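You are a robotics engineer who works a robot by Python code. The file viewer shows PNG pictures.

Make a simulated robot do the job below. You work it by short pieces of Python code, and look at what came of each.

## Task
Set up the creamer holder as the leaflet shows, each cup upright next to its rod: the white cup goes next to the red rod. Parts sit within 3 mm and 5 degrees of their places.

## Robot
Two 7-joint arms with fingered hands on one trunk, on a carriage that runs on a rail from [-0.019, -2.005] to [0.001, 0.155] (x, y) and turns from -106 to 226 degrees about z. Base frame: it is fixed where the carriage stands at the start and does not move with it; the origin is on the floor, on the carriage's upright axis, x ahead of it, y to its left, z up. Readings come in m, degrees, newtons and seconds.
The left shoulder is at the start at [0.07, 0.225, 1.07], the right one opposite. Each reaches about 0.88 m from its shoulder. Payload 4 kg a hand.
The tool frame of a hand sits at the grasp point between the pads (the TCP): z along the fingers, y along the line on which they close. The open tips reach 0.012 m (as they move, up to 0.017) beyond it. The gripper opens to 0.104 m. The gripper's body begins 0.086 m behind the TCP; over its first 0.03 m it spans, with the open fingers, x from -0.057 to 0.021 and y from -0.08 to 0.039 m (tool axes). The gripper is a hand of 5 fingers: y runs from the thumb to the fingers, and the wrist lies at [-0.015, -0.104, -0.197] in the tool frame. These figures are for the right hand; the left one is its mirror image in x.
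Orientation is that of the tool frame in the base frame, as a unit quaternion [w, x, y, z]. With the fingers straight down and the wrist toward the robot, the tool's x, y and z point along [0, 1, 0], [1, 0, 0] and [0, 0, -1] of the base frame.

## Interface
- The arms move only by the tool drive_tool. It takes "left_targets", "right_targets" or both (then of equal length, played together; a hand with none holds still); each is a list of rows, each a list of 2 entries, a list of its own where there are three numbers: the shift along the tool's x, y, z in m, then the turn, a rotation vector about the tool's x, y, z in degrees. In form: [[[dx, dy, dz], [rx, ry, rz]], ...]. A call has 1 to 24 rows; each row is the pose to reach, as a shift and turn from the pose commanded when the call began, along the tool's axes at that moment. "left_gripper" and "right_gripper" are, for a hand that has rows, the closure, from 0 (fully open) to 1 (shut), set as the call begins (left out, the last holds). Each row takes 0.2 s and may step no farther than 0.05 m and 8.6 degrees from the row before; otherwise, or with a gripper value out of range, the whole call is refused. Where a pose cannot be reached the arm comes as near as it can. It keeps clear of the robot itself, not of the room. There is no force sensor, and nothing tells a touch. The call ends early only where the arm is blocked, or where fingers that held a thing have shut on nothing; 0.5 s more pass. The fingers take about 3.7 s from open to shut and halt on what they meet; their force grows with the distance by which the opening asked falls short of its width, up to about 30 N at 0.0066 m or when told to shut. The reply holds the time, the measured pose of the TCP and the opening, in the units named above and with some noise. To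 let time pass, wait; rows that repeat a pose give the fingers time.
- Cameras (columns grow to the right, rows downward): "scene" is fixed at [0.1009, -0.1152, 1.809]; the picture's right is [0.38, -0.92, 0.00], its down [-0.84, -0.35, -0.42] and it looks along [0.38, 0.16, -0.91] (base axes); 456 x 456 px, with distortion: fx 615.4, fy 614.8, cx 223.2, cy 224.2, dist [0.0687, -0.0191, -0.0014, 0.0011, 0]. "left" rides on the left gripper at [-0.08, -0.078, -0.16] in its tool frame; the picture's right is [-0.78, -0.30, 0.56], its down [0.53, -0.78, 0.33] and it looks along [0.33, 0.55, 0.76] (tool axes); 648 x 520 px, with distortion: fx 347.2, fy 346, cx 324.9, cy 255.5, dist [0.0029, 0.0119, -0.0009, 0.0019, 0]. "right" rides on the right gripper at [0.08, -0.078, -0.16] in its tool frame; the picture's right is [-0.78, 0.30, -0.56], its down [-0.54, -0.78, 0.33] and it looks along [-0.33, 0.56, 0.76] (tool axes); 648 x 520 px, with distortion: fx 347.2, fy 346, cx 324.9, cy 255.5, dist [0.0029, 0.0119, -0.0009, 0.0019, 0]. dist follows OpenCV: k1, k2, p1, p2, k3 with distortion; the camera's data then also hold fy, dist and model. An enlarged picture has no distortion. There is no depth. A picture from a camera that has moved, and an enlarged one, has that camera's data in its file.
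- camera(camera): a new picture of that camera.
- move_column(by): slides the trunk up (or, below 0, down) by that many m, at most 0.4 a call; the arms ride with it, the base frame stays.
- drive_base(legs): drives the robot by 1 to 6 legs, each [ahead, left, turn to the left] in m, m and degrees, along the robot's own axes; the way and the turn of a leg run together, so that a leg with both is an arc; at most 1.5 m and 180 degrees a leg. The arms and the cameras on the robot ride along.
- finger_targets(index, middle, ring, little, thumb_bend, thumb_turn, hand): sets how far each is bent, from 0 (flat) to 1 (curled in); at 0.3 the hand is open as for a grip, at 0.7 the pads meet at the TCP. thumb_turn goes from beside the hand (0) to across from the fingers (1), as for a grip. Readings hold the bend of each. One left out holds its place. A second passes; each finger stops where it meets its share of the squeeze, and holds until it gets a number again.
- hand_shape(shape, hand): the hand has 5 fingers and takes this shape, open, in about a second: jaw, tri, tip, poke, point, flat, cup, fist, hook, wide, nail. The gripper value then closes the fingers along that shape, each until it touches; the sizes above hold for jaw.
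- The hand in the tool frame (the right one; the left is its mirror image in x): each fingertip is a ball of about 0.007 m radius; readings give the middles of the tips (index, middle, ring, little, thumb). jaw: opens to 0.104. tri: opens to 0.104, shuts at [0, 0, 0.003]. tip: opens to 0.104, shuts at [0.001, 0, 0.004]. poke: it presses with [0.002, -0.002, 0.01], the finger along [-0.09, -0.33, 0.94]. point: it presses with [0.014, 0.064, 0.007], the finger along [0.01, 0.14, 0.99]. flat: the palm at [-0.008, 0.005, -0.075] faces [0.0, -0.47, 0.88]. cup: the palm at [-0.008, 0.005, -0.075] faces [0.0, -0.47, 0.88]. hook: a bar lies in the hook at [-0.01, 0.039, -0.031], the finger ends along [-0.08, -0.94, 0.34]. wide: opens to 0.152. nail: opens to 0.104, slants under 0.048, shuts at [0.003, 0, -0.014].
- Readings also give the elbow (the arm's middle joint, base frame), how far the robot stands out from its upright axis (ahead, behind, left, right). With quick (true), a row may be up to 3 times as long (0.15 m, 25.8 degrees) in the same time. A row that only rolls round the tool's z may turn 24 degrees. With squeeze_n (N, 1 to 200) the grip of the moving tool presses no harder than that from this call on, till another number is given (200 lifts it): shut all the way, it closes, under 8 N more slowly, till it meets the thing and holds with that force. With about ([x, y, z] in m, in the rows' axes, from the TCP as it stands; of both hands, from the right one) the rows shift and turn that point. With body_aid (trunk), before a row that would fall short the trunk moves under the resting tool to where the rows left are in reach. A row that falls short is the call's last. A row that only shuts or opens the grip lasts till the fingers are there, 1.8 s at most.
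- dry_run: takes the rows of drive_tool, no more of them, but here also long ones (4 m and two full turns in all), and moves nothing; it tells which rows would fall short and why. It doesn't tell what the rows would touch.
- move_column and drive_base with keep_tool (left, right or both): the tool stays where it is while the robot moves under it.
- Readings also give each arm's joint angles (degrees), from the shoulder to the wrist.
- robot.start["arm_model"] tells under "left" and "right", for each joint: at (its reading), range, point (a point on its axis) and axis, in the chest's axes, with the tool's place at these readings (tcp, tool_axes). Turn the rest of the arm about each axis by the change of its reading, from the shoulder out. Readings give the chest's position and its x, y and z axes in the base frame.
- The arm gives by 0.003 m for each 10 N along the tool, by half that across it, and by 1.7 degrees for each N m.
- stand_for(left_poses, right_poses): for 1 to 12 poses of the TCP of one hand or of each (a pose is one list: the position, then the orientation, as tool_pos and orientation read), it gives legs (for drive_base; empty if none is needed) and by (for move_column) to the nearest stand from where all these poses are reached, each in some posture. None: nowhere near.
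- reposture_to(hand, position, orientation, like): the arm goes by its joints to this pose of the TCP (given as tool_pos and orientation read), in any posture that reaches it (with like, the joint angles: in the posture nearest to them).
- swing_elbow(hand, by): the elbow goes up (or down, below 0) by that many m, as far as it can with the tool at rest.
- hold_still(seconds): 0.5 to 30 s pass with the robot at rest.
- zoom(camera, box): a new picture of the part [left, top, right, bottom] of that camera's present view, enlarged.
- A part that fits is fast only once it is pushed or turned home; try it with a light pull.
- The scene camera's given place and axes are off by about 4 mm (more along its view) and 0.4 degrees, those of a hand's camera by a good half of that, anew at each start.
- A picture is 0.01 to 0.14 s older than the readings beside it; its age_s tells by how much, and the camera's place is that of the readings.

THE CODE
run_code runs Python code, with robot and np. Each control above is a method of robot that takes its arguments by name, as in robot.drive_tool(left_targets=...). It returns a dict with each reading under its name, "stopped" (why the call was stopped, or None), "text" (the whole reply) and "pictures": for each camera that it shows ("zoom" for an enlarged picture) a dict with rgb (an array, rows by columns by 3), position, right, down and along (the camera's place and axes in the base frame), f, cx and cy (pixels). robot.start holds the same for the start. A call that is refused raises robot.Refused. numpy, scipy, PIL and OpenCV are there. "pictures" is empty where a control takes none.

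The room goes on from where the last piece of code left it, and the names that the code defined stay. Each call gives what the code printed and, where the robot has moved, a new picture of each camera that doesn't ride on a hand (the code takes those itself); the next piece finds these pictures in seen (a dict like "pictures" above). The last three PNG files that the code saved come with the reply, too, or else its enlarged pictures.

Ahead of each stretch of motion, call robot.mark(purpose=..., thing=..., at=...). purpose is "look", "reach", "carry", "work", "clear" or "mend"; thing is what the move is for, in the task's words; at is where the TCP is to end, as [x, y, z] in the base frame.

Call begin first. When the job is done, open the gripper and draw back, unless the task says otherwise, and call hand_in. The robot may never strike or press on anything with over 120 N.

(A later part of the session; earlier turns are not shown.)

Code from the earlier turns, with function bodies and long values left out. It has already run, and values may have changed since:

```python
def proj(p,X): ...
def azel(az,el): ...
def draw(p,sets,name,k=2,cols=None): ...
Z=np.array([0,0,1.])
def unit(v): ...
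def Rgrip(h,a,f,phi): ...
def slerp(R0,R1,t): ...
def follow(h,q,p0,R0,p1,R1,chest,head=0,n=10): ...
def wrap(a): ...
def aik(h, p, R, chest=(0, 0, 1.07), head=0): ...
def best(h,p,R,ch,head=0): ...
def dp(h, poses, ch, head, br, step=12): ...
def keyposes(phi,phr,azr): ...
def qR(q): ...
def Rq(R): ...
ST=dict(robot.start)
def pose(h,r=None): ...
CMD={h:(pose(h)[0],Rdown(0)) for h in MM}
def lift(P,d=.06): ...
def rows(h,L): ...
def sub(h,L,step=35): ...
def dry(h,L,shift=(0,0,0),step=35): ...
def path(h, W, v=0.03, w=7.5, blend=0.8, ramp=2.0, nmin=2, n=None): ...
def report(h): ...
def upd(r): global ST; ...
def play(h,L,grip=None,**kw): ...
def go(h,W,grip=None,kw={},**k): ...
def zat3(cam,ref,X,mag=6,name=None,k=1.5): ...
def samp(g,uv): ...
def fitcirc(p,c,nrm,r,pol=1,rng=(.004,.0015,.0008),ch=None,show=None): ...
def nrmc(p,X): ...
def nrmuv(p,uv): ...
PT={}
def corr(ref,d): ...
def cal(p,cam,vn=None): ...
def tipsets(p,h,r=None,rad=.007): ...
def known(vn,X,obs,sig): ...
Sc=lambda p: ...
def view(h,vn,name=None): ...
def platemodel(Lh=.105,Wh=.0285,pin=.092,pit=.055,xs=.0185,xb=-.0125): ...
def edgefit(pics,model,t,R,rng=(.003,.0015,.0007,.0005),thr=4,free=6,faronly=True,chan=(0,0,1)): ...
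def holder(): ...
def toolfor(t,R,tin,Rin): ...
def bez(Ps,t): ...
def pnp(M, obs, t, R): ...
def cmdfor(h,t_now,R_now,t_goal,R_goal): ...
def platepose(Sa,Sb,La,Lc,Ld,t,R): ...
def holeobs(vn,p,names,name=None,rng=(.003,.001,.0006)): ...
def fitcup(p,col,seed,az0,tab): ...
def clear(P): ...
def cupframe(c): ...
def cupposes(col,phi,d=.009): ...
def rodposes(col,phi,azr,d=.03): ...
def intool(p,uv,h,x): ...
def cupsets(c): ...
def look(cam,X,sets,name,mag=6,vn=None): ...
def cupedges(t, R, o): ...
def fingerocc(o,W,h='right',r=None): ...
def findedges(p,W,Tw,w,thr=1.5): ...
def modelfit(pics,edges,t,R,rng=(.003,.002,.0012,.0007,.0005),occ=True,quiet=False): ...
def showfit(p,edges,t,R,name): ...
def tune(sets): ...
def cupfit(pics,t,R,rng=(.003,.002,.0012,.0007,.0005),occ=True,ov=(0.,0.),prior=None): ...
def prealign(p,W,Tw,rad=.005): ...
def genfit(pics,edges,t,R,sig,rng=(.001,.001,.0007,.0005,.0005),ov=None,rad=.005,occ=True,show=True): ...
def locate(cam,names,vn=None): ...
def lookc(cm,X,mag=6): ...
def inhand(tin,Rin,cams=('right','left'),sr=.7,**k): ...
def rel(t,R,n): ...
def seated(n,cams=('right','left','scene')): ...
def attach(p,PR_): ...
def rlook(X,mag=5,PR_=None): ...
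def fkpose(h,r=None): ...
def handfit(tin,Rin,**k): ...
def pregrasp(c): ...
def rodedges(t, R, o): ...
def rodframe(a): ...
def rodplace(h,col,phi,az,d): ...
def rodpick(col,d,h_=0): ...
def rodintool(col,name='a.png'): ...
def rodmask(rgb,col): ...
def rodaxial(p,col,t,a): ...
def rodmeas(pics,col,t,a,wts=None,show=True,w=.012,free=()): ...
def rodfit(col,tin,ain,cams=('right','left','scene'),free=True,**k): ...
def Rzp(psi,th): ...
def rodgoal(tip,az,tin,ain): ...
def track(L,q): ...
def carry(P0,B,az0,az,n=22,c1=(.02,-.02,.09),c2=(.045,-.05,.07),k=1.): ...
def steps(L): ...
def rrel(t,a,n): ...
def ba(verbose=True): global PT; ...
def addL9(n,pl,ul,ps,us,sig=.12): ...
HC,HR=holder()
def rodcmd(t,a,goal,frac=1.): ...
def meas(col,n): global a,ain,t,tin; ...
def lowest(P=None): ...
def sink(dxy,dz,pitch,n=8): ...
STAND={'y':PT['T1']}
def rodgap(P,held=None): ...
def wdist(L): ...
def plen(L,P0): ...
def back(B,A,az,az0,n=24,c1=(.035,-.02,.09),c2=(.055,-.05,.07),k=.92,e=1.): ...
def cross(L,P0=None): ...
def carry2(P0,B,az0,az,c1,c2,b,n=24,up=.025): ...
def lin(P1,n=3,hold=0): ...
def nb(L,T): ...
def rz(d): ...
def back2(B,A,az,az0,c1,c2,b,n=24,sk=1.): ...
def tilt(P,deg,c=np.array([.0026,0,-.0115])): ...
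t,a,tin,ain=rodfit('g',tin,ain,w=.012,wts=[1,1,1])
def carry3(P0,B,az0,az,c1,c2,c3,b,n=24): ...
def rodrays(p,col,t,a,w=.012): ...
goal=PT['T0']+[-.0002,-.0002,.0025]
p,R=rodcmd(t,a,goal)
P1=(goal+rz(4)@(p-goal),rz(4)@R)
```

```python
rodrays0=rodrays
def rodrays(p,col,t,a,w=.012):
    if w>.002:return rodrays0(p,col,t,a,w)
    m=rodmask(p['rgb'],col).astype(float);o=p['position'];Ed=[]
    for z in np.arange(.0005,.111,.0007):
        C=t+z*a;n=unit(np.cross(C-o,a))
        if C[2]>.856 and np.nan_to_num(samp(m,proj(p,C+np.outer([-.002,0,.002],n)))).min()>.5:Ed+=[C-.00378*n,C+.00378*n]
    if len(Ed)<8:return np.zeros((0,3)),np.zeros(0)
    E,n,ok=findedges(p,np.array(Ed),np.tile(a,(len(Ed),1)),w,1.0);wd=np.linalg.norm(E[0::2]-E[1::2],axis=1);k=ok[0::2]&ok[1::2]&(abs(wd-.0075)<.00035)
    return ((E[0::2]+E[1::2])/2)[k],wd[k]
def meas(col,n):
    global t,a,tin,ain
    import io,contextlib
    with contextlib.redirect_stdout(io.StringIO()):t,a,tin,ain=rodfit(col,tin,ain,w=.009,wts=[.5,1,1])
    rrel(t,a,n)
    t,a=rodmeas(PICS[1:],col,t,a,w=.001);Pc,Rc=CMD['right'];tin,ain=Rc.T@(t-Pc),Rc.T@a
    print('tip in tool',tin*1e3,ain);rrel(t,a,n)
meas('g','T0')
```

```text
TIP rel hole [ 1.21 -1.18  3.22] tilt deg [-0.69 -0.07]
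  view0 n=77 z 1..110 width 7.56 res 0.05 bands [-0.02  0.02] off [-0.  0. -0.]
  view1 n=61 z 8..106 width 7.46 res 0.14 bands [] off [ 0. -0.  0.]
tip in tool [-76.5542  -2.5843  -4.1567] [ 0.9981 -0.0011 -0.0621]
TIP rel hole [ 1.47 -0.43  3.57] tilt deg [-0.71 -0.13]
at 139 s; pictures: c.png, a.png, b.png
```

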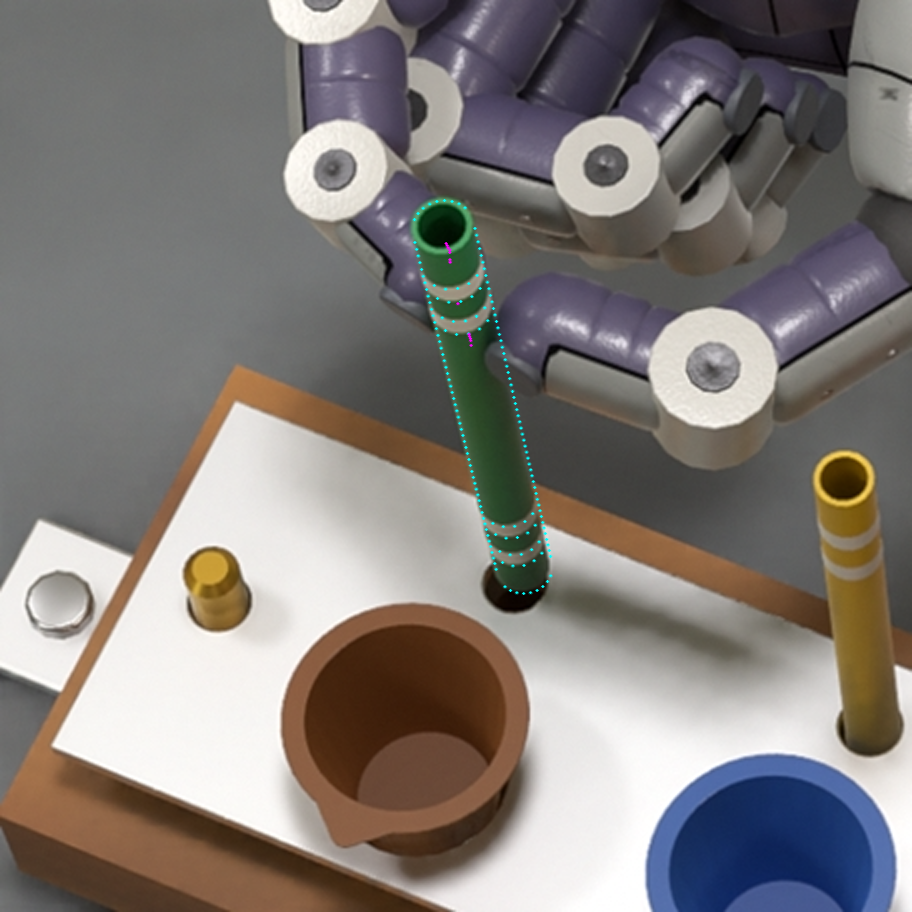

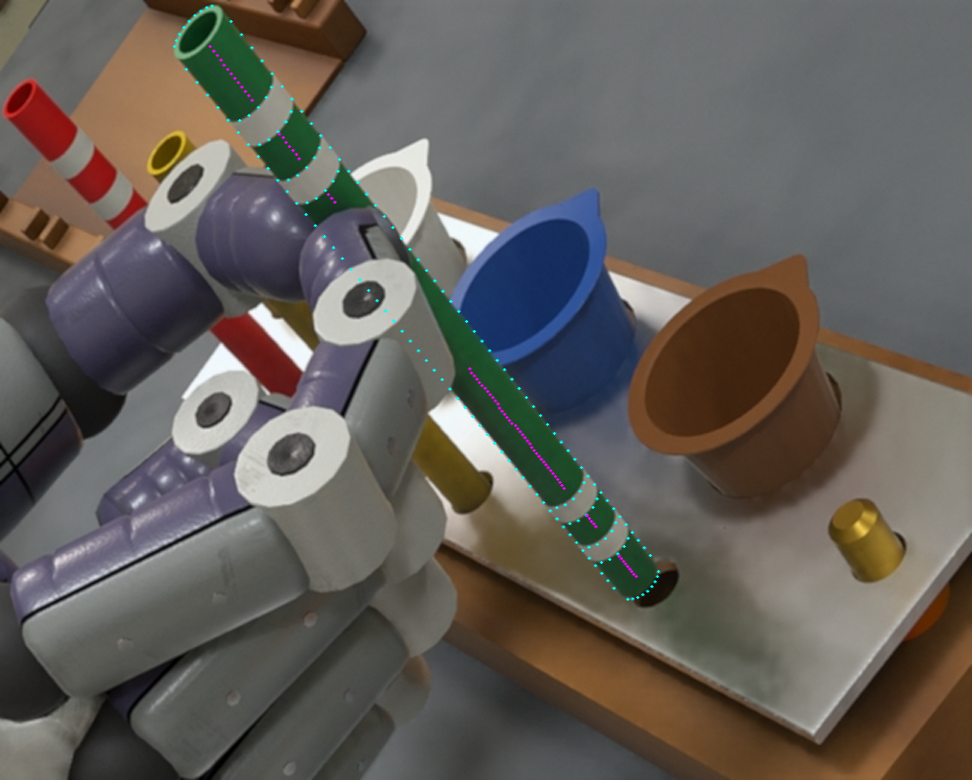

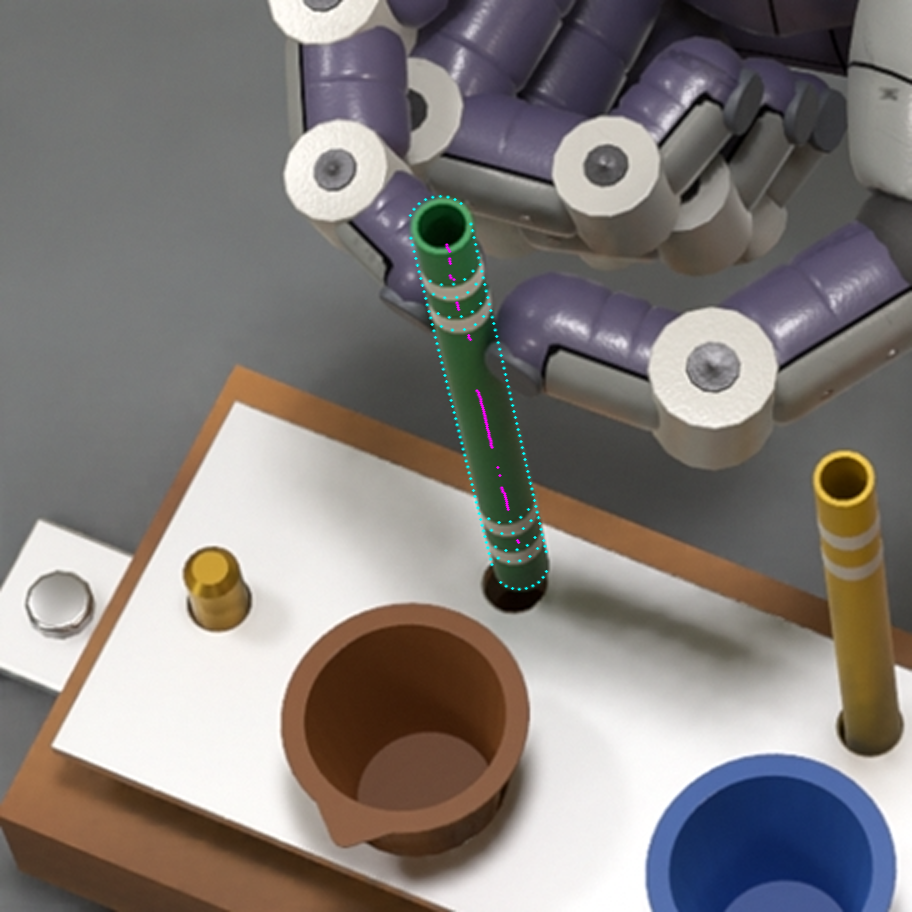

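```python
p,R=CMD['right'];d=np.array([-.0015,.0006,0])
play('right',[(p+d+[0,0,-.0008],R),(p+d+[0,0,-.002],R),(p+d+[0,0,-.003],R)])
meas('g','T0');print(lowest())
```

```text
right t 139.7 stopped: None | pos [0.4275 0.1405 0.9311] err mm [ 0.1 -0.1  0.1] deg [ 0.   -0.07  0.04] gap 0.0025 
  q [100.1, 16.0, -136.7, 73.6, -153.4, -84.6, -40.1] elbow [0.3992, -0.1726, 1.1188] chest [0.0009, 0.1315, 1.0738] 
  bend [0.75, 0.99, 1.0, 1.0, 0.5, 1.0] tips [[0.004, 0.0059, -0.0131], [-0.0078, -0.0023, -0.0575], [-0.0245, -0.0051, -0.0635], [-0.0356, -0.0062, -0.0685], [0.0034, -0.0121, -0.0153]]
TIP rel hole [-0.62  3.38  1.54] tilt deg [-0.83 -2.47]
  view0 n=78 z 0..110 width 7.59 res 0.06 bands [-0.11 -0.09  0.07  0.03] off [-0.  0. -0.]
  view1 n=64 z 19..105 width 7.53 res 0.13 bands [0.16] off [ 0. -0.  0.]
tip in tool [-75.3254   0.7241  -2.9717] [ 0.9967 -0.0413 -0.0693]
TIP rel hole [-0.52  3.67  1.72] tilt deg [-0.83 -2.47]
{'wrist': 58, 'palm': 57, 'little': [57.0, 33.0, 44.0]}
at 140 s; pictures: scene, c.png, a.png, b.png
```

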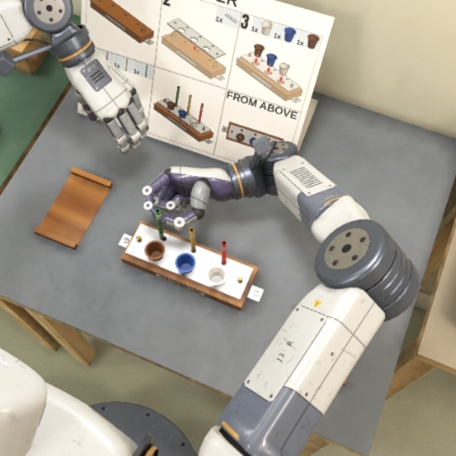

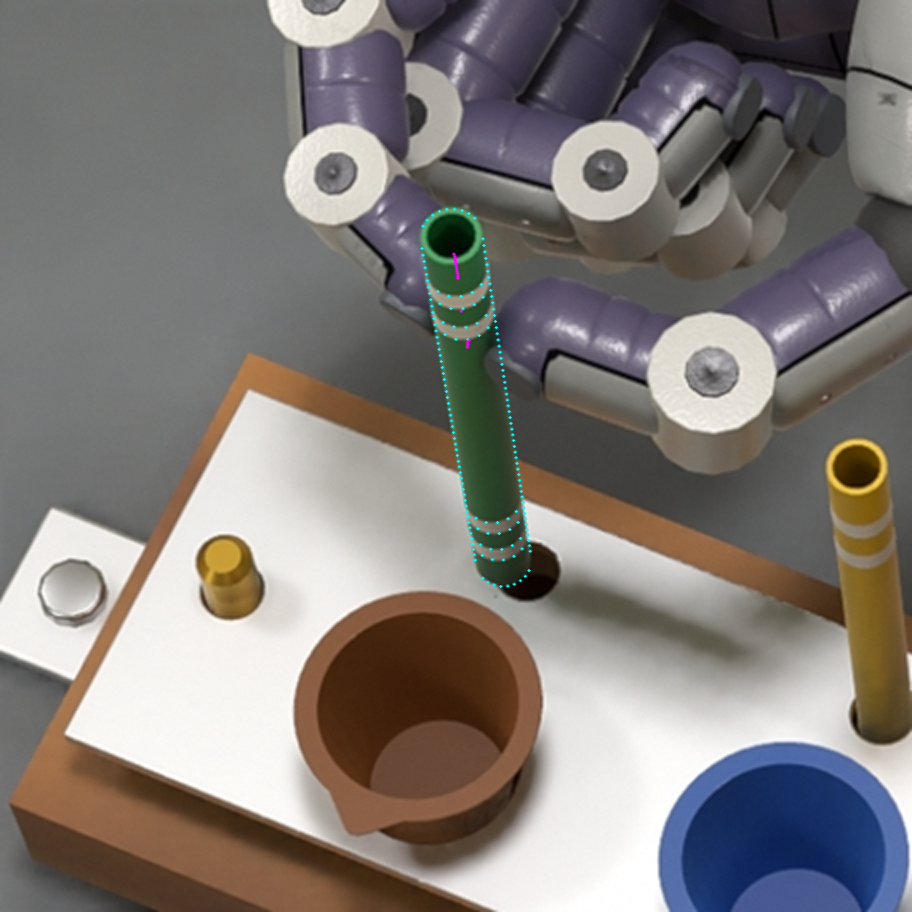

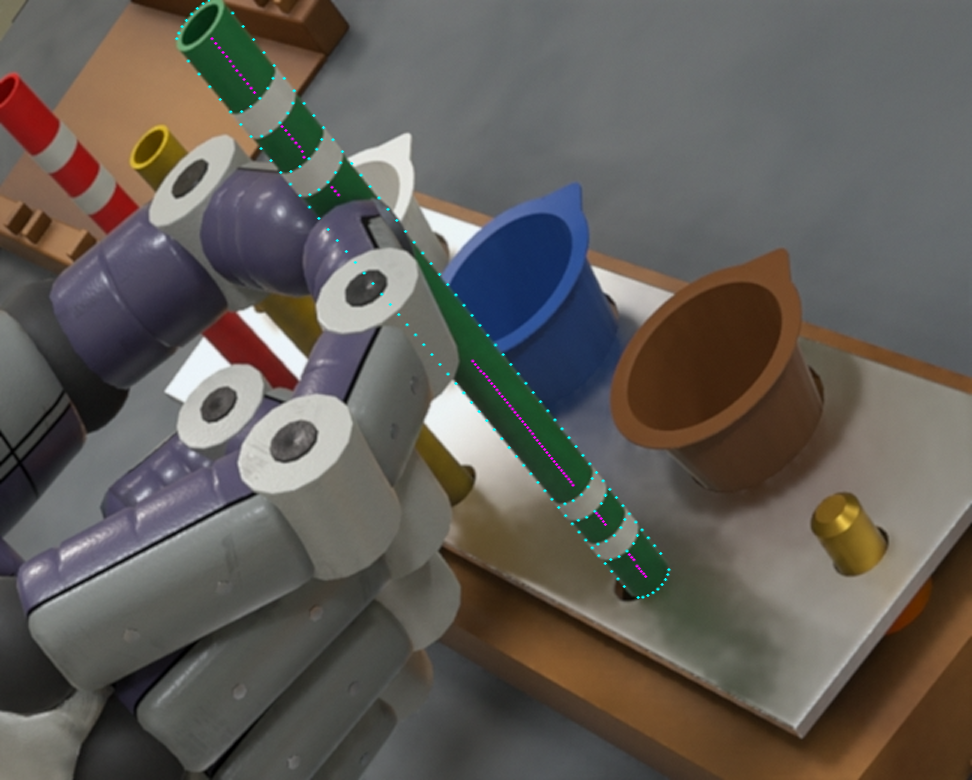

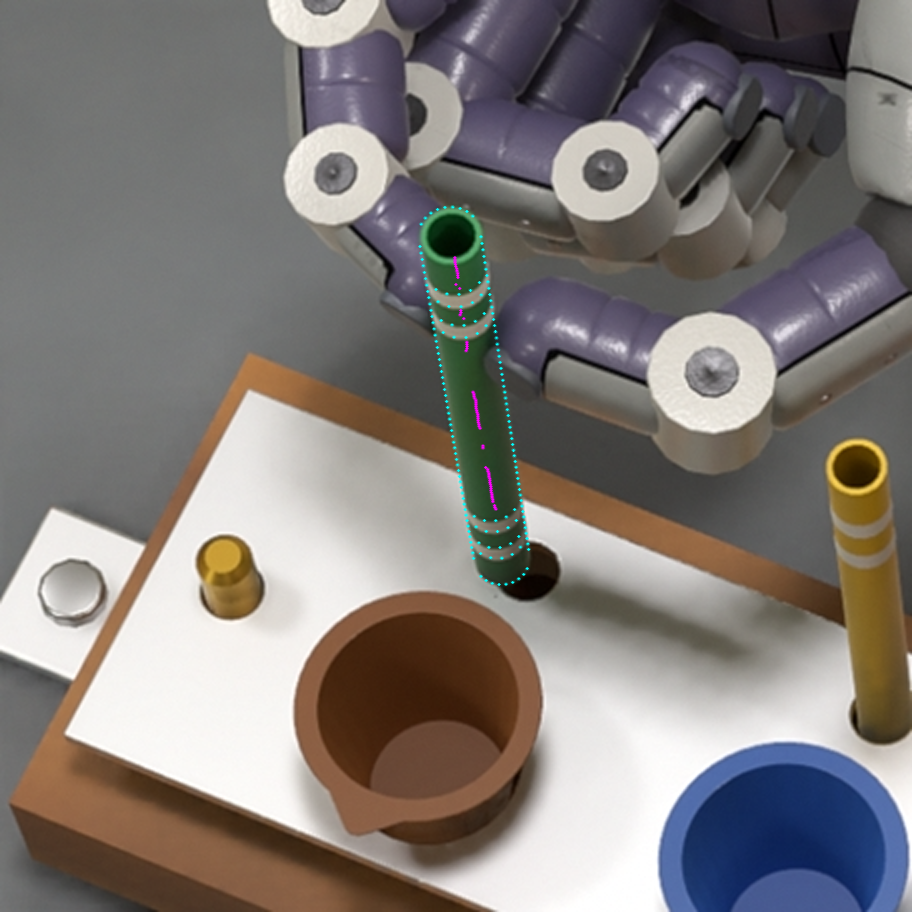

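```python
play('right',lin(rodcmd(t,a,PT['T0']+[-.0001,.0001,.0011]),3))
meas('g','T0');print(lowest(),rodgap(CMD['right']),clear(CMD['right'])['wrist'])
```

```text
right t 140.6 stopped: None | pos [0.4291 0.1404 0.9301] err mm [ 0.2  0.2 -0.3] deg [-0.    0.28  0.08] gap 0.0025 
  q [100.7, 15.5, -137.5, 73.4, -153.5, -84.4, -37.8] elbow [0.4, -0.1738, 1.12] chest [0.0009, 0.1314, 1.0738] 
  bend [0.75, 0.99, 1.0, 1.0, 0.5, 1.0] tips [[0.004, 0.0059, -0.0131], [-0.0078, -0.0023, -0.0575], [-0.0245, -0.0051, -0.0635], [-0.0356, -0.0062, -0.0685], [0.0034, -0.0121, -0.0153]]
TIP rel hole [-0.95  0.6   0.27] tilt deg [ 0.28 -0.13]
  view0 n=73 z 1..110 width 7.59 res 0.04 bands [-0.01  0.01] off [-0.  0.  0.]
  view1 n=64 z 19..106 width 7.56 res 0.12 bands [] off [ 0. -0. -0.]
tip in tool [-75.9491   1.1203  -2.0302] [ 0.9964 -0.0407 -0.0742]
TIP rel hole [-0.89  0.66  0.4 ] tilt deg [ 0.28 -0.03]
{'wrist': 61, 'palm': 55, 'little': [58.0, 32.0, 44.0]} {'y': 9, 'r': 57} (27, 53)
at 141 s; pictures: scene, c.png, a.png, b.png
```

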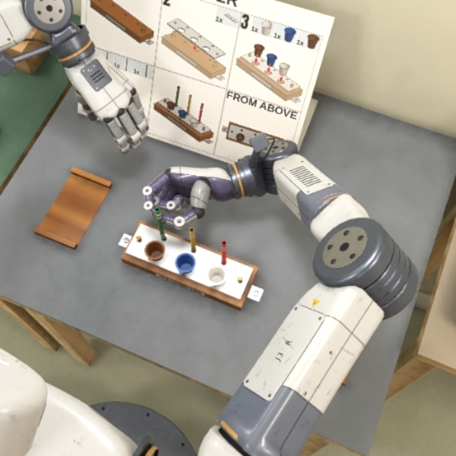

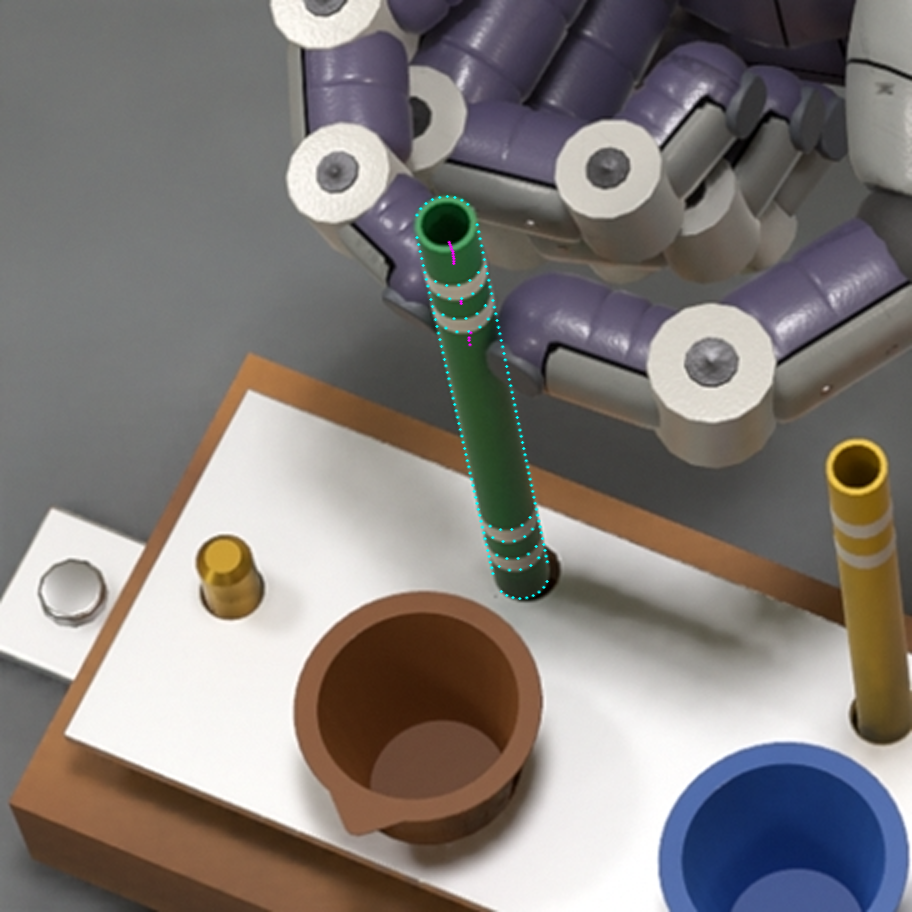

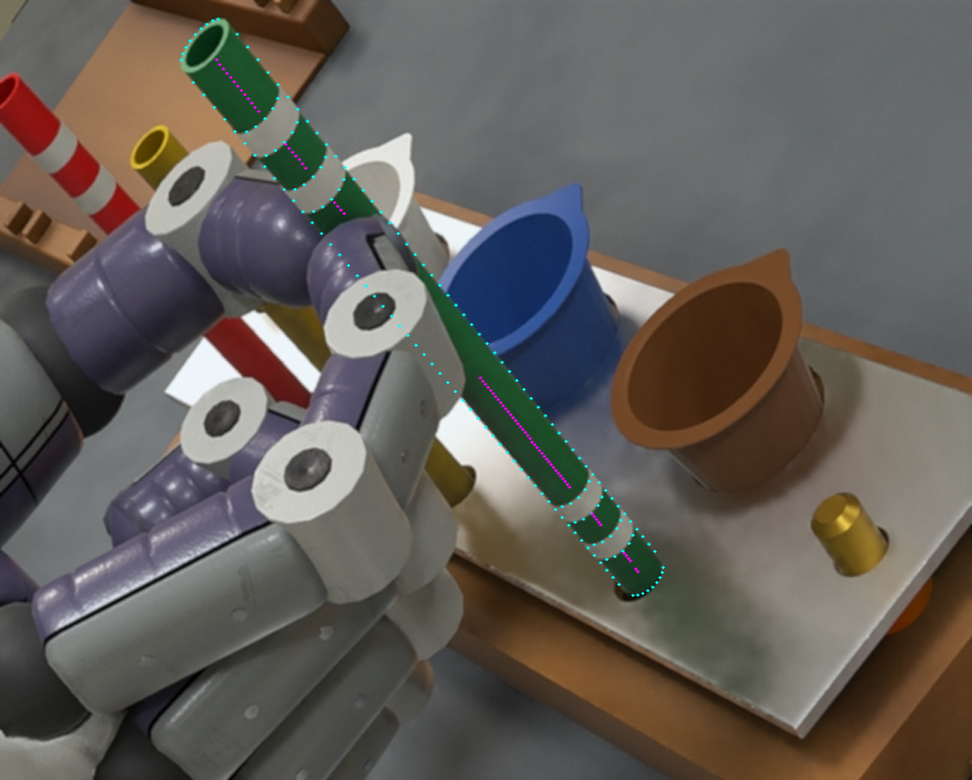

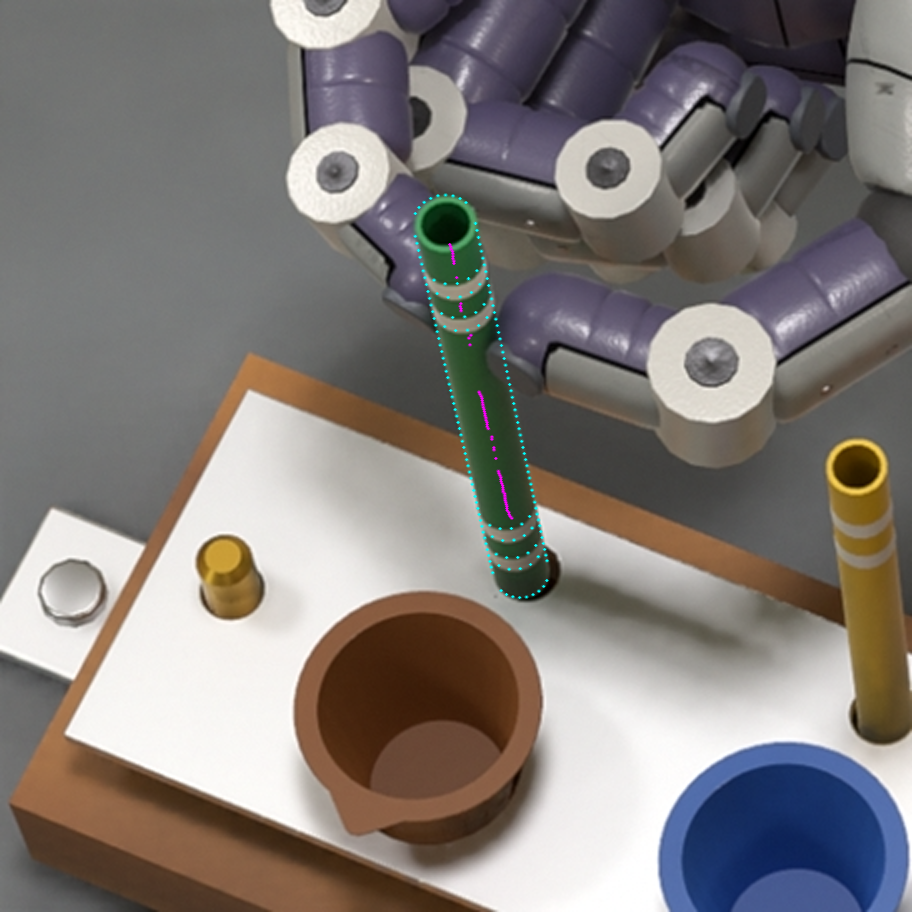

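```python
p,R=CMD['right'];d=np.array([.0008,-.00075,0])
play('right',[(p+d,R),(p+d+[0,0,-.0003],R),(p+d+[0,0,-.0013],R),(p+d+[0,0,-.003],R)])
meas('g','T0');e=t-PT['T0']
if e[2]<-.001 and np.linalg.norm(a[:2])<.02:
    play('right',sink(-e[:2]*.8,-.011-e[2],0,n=4))
    meas('g','T0')
print(lowest(),rodgap(CMD['right']),clear(CMD['right'])['wrist'])
```

```text
right t 141.6 stopped: None | pos [0.4301 0.1385 0.926 ] err mm [ 0.4 -1.  -1.4] deg [ 0.    0.28 -0.08] gap 0.0025 
  q [100.3, 15.5, -137.6, 73.1, -153.7, -84.6, -38.0] elbow [0.4014, -0.1728, 1.1194] chest [0.001, 0.1315, 1.0738] 
  bend [0.75, 0.99, 1.0, 1.0, 0.5, 1.0] tips [[0.004, 0.0059, -0.0131], [-0.0078, -0.0023, -0.0575], [-0.0245, -0.0051, -0.0635], [-0.0356, -0.0062, -0.0685], [0.0034, -0.0121, -0.0153]]
TIP rel hole [-0.43 -0.47 -2.4 ] tilt deg [0.33 0.02]
  view0 n=70 z 5..110 width 7.56 res 0.05 bands [-0.12 -0.06  0.05  0.09] off [-0.  0.  0.]
  view1 n=62 z 21..105 width 7.56 res 0.12 bands [] off [ 0. -0. -0.]
tip in tool [-75.5768   0.8223  -1.8717] [ 0.9965 -0.0384 -0.0744]
TIP rel hole [-0.33 -0.32 -2.23] tilt deg [0.32 0.09]
right t 142.7 stopped: None | pos [0.4313 0.1402 0.9187] err mm [1.3 0.4 0. ] deg [-0.    0.28  0.08] gap 0.0022 
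  q [99.1, 15.1, -137.6, 71.9, -154.0, -84.8, -38.5] elbow [0.4025, -0.1706, 1.1116] chest [0.001, 0.1315, 1.0738] 
  bend [0.75, 0.99, 1.0, 1.0, 0.5, 1.0] tips [[0.004, 0.0059, -0.0131], [-0.0078, -0.0023, -0.0575], [-0.0245, -0.0051, -0.0635], [-0.0356, -0.0062, -0.0685], [0.0034, -0.0121, -0.0153]]
TIP rel hole [  0.57   0.87 -11.75] tilt deg [ 0.39 -0.62]
  view0 n=62 z 14..110 width 7.56 res 0.02 bands [-0.02  0.02] off [-0.  0.  0.]
  view1 n=50 z 21..106 width 7.56 res 0.12 bands [] off [ 0. -0. -0.]
tip in tool [-76.2626   0.9997  -2.2388] [ 0.9961 -0.04   -0.0784]
TIP rel hole [  0.37  -0.01 -11.67] tilt deg [ 0.52 -0.05]
{'wrist': 49, 'palm': 43, 'little': [60.0, 31.0, 32.0]} {'y': 9, 'r': 58} (20, 41)
at 143 s; pictures: scene, c.png, a.png, b.png
```

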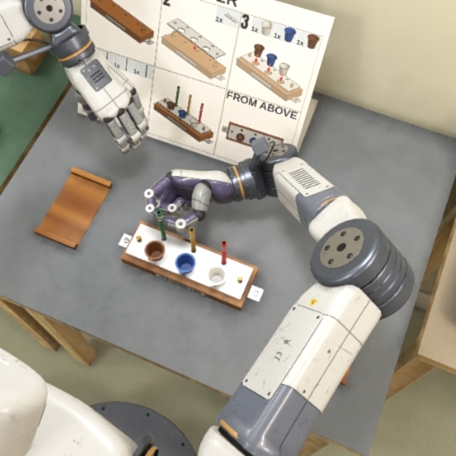

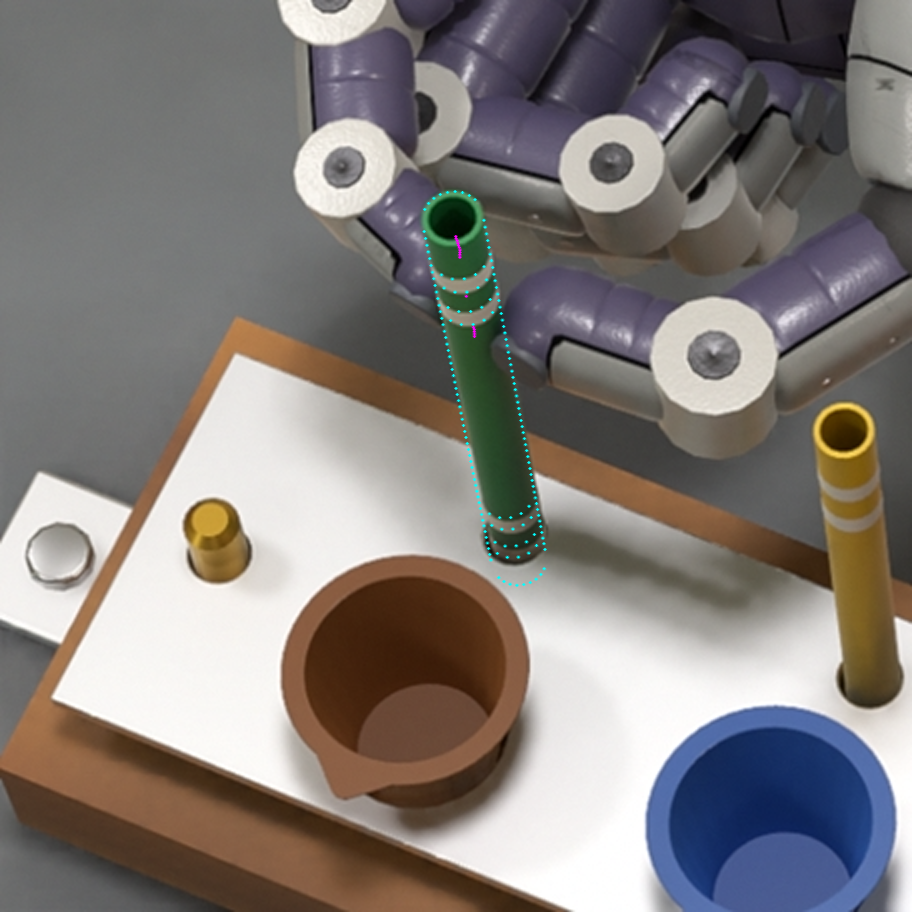

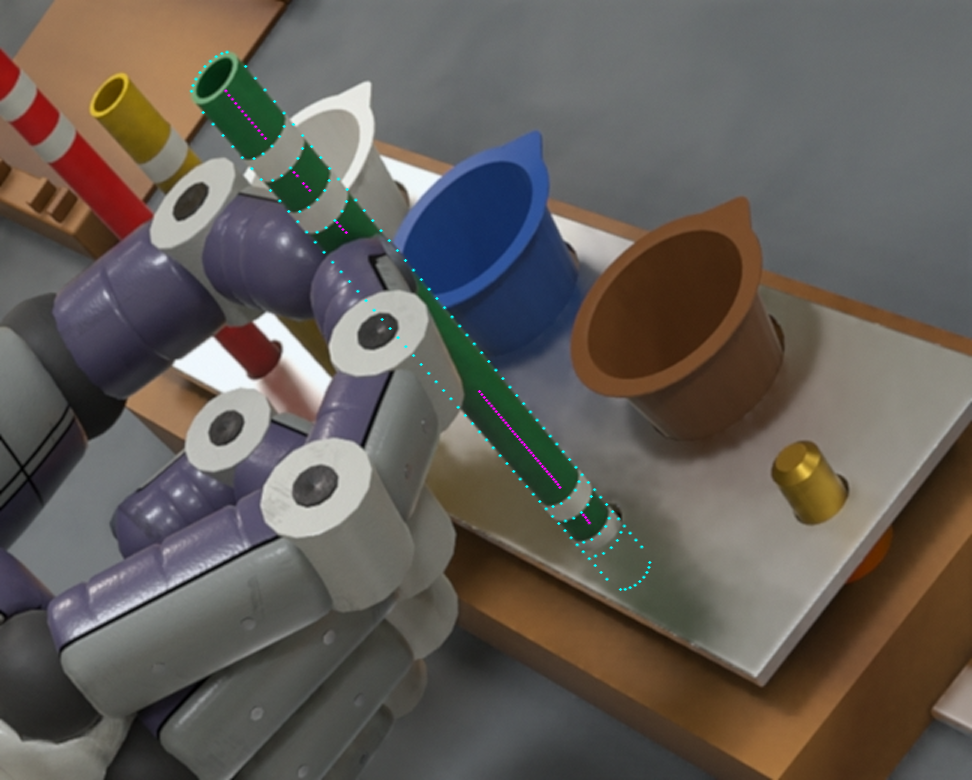

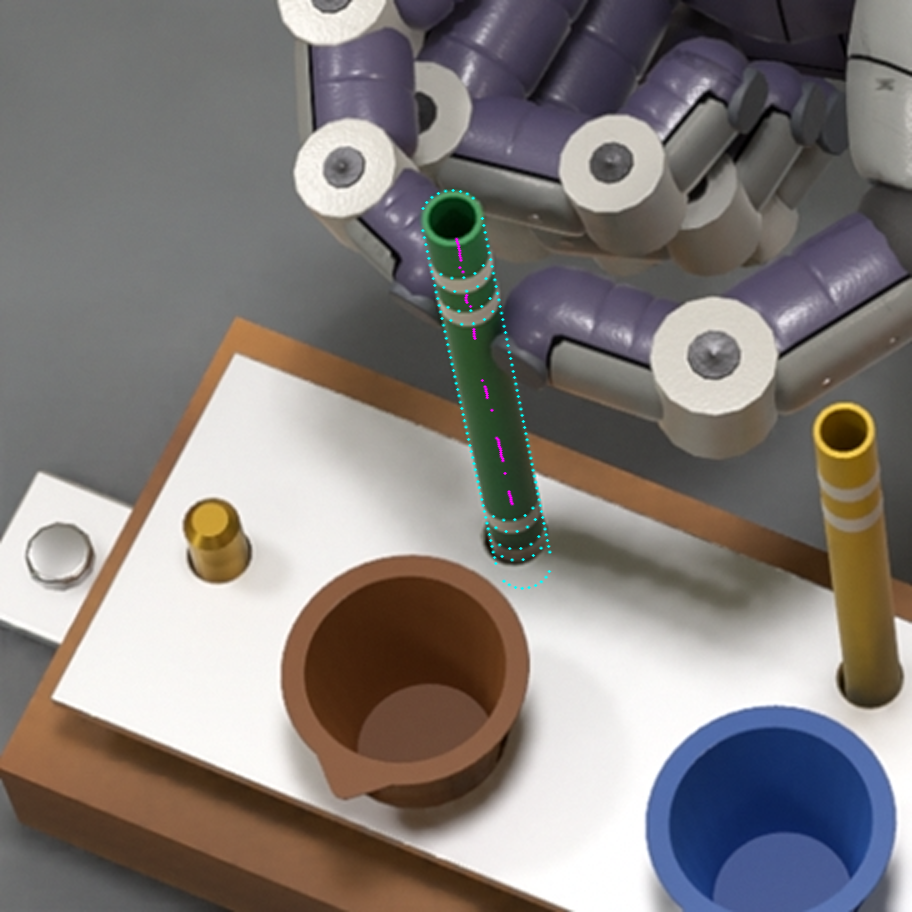

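```python
p,R=CMD['right'];d=np.array([-.00045,0,0])
play('right',[(p+d,R),(p+d+[0,0,-.0005],R),(p+d+[0,0,-.002],R),(p+d+[0,0,-.004],R)])
meas('g','T0')
if (t-PT['T0'])[2]<-.014:
    c=t+a*.079-PT['T0'];print('pinch off',c*1e3)
    L=sink(-c[:2]*.7,-.0295-(t-PT['T0'])[2],-2.5,n=7);print(lowest(L[-1]),rodgap(L[-1]),clear(L[-1])['wrist'])
    play('right',L)
    Pc,Rc=CMD['right'];tin=Rc.T@(PT['T0']+[0,0,-.028]-Pc);ain=Rc.T@Z
    meas('g','T0');print(lowest())
```

```text
right t 143.8 stopped: None | pos [0.4292 0.1388 0.9129] err mm [-0.3 -1.  -1.8] deg [-0.    0.28  0.08] gap 0.0022 
  q [98.7, 15.1, -137.7, 71.9, -154.2, -84.6, -38.8] elbow [0.4033, -0.169, 1.1092] chest [0.001, 0.1315, 1.0738] 
  bend [0.75, 0.99, 1.0, 1.0, 0.5, 1.0] tips [[0.004, 0.0059, -0.0131], [-0.0078, -0.0023, -0.0575], [-0.0245, -0.0051, -0.0635], [-0.0356, -0.0062, -0.0685], [0.0034, -0.0121, -0.0153]]
TIP rel hole [  0.08   0.27 -15.21] tilt deg [-0.   -0.57]
  view0 n=59 z 24..110 width 7.53 res 0.02 bands [-0.02  0.02] off [-0.  0.  0.]
  view1 n=42 z 28..105 width 7.56 res 0.09 bands [] off [ 0. -0. -0.]
tip in tool [-75.7715   0.7905  -2.3802] [ 0.9964 -0.0454 -0.0714]
TIP rel hole [ -0.02  -0.22 -15.16] tilt deg [ 0.06 -0.25]
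pinch off [ 0.0716 -0.5715 63.8417]
{'wrist': 40, 'palm': 28, 'little': [61.0, 30.0, 16.0]} {'y': 9, 'r': 58} (15, 31)
right t 145.7 stopped: None | pos [0.4305 0.1393 0.8987] err mm [ 0.9 -0.8 -1.3] deg [-0.05  0.26  0.02] gap 0.0022 
  q [98.5, 14.1, -139.3, 71.2, -154.4, -83.8, -41.3] elbow [0.4019, -0.1637, 1.1083] chest [0.0008, 0.132, 1.0735] 
  bend [0.75, 0.99, 1.0, 1.0, 0.5, 1.0] tips [[0.004, 0.0059, -0.0131], [-0.0078, -0.0023, -0.0575], [-0.0245, -0.0051, -0.0635], [-0.0356, -0.0062, -0.0685], [0.0034, -0.0121, -0.0153]]
TIP rel hole [  0.19   0.05 -27.9 ] tilt deg [-0.29  0.03]
  view0 n=48 z 31..110 width 7.49 res 0.03 bands [ 0.02 -0.02] off [ 0. -0.  0.]
  view1 n=23 z 41..105 width 7.59 res 0.06 bands [] off [-0.  0. -0.]
tip in tool [-73.8315   0.4463   0.5438] [ 0.9935 -0.0385 -0.1075]
TIP rel hole [  0.18  -0.16 -27.82] tilt deg [-0.26  0.22]
{'wrist': 38, 'palm': 27, 'little': [61.0, 31.0, 15.0]}
at 146 s; pictures: scene, c.png, a.png, b.png
```

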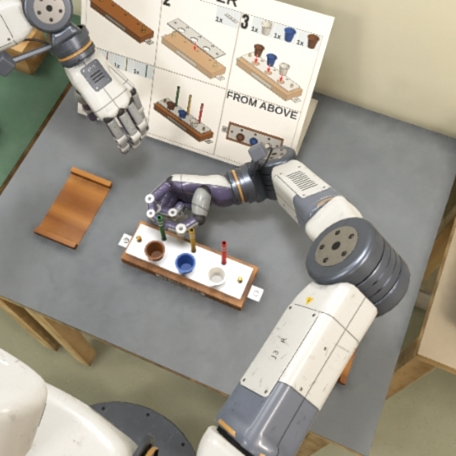

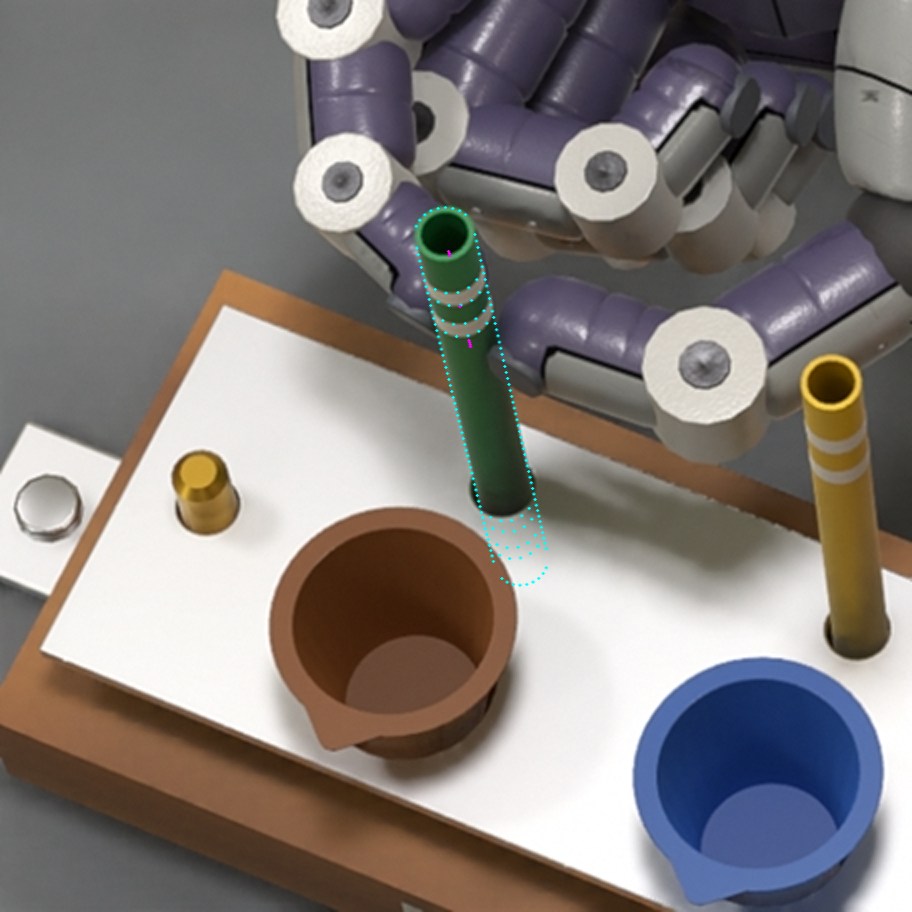

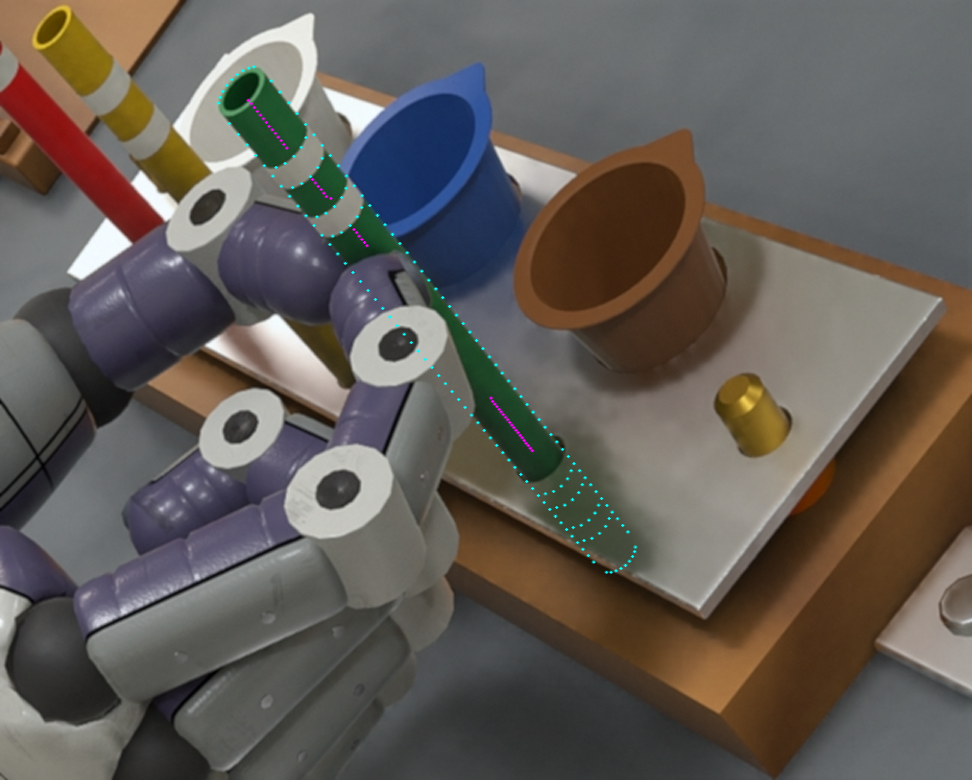

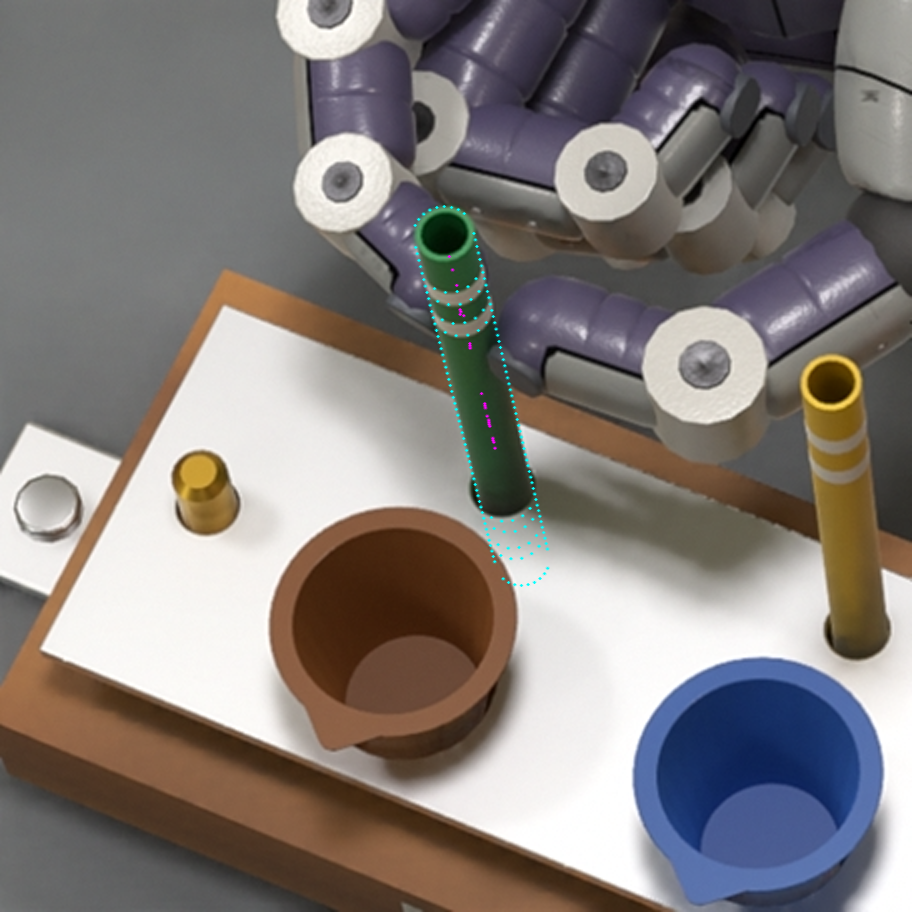

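```python
STAND['g']=PT['T0']
p,R=CMD['right'];E=(p+[.04,-.006,.08],rz(-8)@R)
L=[(bez([p,p+[.012,-.005,.018],E[0]],u),slerp(R,E[1],u**2)) for u in(.08,.22,.42,.64,.85,1)]
for P in L:print((P[1].T@(np.r_[PT['T0'][:2],P[0][2]]-P[0])*1e3).round(1),rodgap(P),clear(P)['wrist'])
txt=robot.dry_run(right_targets=rows('right',L))['text'];print(txt)
assert txt.startswith('every row') and min(clear(P)['wrist'][0] for P in L)>=10
robot.mark(purpose='clear',thing='green rod',at=E[0].tolist())
play('right',[CMD['right']],grip=1-.019/.104)
assert ST['right_finger_gap']>.016
play('right',L)
def final():
    for col,n in(('g','T0'),('y','T1'),('r','T2')):
        t_=PT[n]+[0,0,-.028];pics=[lookc('left',t_+[0,0,.07],4.2),lookc('scene',t_+[0,0,.07],6)]
        t_,a_=rodmeas(pics,col,t_,Z*1.,w=.009,show=False);t_,a_=rodmeas(pics,col,t_,a_,w=.001,show=False);print(col,end=' ');rrel(t_,a_,n)
final()
for c in('c0','c1','c2'):seated(c,('left','scene'))
draw(lookc('left',HC+[.005,0,.04],2.3),[],'a.png',1.6);draw(lookc('scene',HC+[.005,0,.03],2.8),[],'b.png',2)
```

```text
[-0.7 -2.2 -5.4] {'y': 10, 'r': 58, 'g': 5} (15, 34)
[-0.2 -1.9 -1.2] {'y': 12, 'r': 58, 'g': 7} (16, 41)
[ 0.6 -2.1  5.7] {'y': 17, 'r': 58, 'g': 11} (19, 54)
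[ 1.5 -3.6 14.6] {'y': 25, 'r': 61, 'g': 18} (24, 72)
[ 2.5 -6.7 24.1] {'y': 38, 'r': 69, 'g': 33} (32, 93)
[  3.2 -10.2  31.5] {'y': 52, 'r': 80, 'g': 50} (39, 111)
every row is in reach
right fingertips at the last pose, as now bent (base frame): [[0.484, 0.135, 0.984], [0.523, 0.111, 0.977], [0.53, 0.105, 0.961], [0.536, 0.101, 0.951], [0.48, 0.118, 0.984]]
right t 147.0 stopped: None | pos [0.4304 0.1393 0.8984] err mm [ 0.8 -0.8 -1.6] deg [-0.19  0.43  0.01] gap 0.0192 
  q [98.5, 14.1, -139.3, 71.2, -154.4, -83.8, -41.3] elbow [0.4012, -0.165, 1.1086] chest [0.0009, 0.132, 1.0735] 
  bend [0.72, 0.93, 0.96, 0.97, 0.5, 1.0] tips [[0.0024, 0.0167, -0.0134], [-0.0078, -0.0041, -0.0473], [-0.0256, -0.0074, -0.0559], [-0.0352, -0.0087, -0.0631], [0.0029, -0.0166, -0.015]]
right t 148.6 stopped: None | pos [0.469  0.1331 0.9799] err mm [-0.6 -1.  -0.1] deg [-0.   -0.06  0.3 ] gap 0.0192 
  q [106.6, 18.4, -137.3, 72.3, -150.6, -82.1, -33.5] elbow [0.3875, -0.1894, 1.1512] chest [0.0007, 0.132, 1.0735] 
  bend [0.72, 0.93, 0.95, 0.96, 0.5, 1.0] tips [[0.0024, 0.0167, -0.0134], [-0.0078, -0.0041, -0.0473], [-0.0256, -0.0074, -0.0559], [-0.036, -0.0076, -0.0617], [0.0029, -0.0166, -0.015]]
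  view0 n=102 z 31..112 width 7.61 res 0.03 bands [ 0.03 -0.03] off [ 0. -0.  0.]
  view1 n=8 z 101..107 width 7.37 res 0.06 bands [] off [-0.  0. -0.]
  view0 n=98 z 31..110 width 7.59 res 0.03 bands [ 0. -0.] off [ 0. -0. -0.]
  view1 n=40 z 57..107 width 7.46 res 0.05 bands [] off [-0.  0.  0.]
g TIP rel hole [ -0.03   0.46 -28.12] tilt deg [-0.07 -0.37]
  view0 n=91 z 30..111 width 7.56 res 0.02 bands [-0.07 -0.03] off [-0.  0. -0.]
  view1 n=37 z 34..104 width 7.61 res 0.06 bands [0.31 0.36] off [ 0. -0.  0.]
  view0 n=90 z 31..110 width 7.56 res 0.02 bands [-0.07 -0.02] off [-0.  0. -0.]
  view1 n=70 z 34..104 width 7.56 res 0.14 bands [0.17 0.2 ] off [ 0. -0.  0.]
y TIP rel hole [  0.22  -0.31 -27.98] tilt deg [0.09 0.12]
  view0 n=98 z 30..112 width 7.54 res 0.03 bands [-0.02  0.01] off [-0.  0. -0.]
  view1 n=78 z 35..109 width 7.58 res 0.03 bands [ 0.08 -0.04] off [ 0. -0.  0.]
  view0 n=95 z 30..110 width 7.53 res 0.03 bands [-0.02  0.02] off [-0.  0. -0.]
  view1 n=76 z 35..108 width 7.58 res 0.02 bands [ 0.06 -0.06] off [ 0. -0.  0.]
r TIP rel hole [  0.19  -0.28 -28.08] tilt deg [ 0.03 -0.04]
fit n [163, 151] med {0: 0.03, 1: 0.03, 3: 0.08, 4: 0.12} oval [-0.09  0.15] cam off [[-0.0, 0.0, -0.0], [0.0, -0.0, 0.0]]
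rim rel hole [ 0.69  0.71 18.07] bottom [  0.68   0.83 -11.93] deg [ 0.2  0.  -0.2]
fit n [136, 151] med {0: 0.05, 1: 0.03, 3: 0.04, 4: 0.07} oval [-0.08  0.15] cam off [[-0.1, 0.0, -0.0], [0.1, -0.0, 0.0]]
rim rel hole [ 0.13  0.18 18.15] bottom [  0.03   0.42 -11.85] deg [ 0.5  0.2 -0.6]
fit n [142, 151] med {0: 0.07, 1: 0.03, 3: 0.06, 4: 0.08} oval [0.03 0.17] cam off [[-0.0, 0.0, -0.0], [0.0, -0.0, 0.0]]
rim rel hole [ 0.41  0.08 18.23] bottom [  0.37   0.34 -11.77] deg [ 0.5  0.1 -2.5]
at 149 s; pictures: scene, a.png, b.png
```

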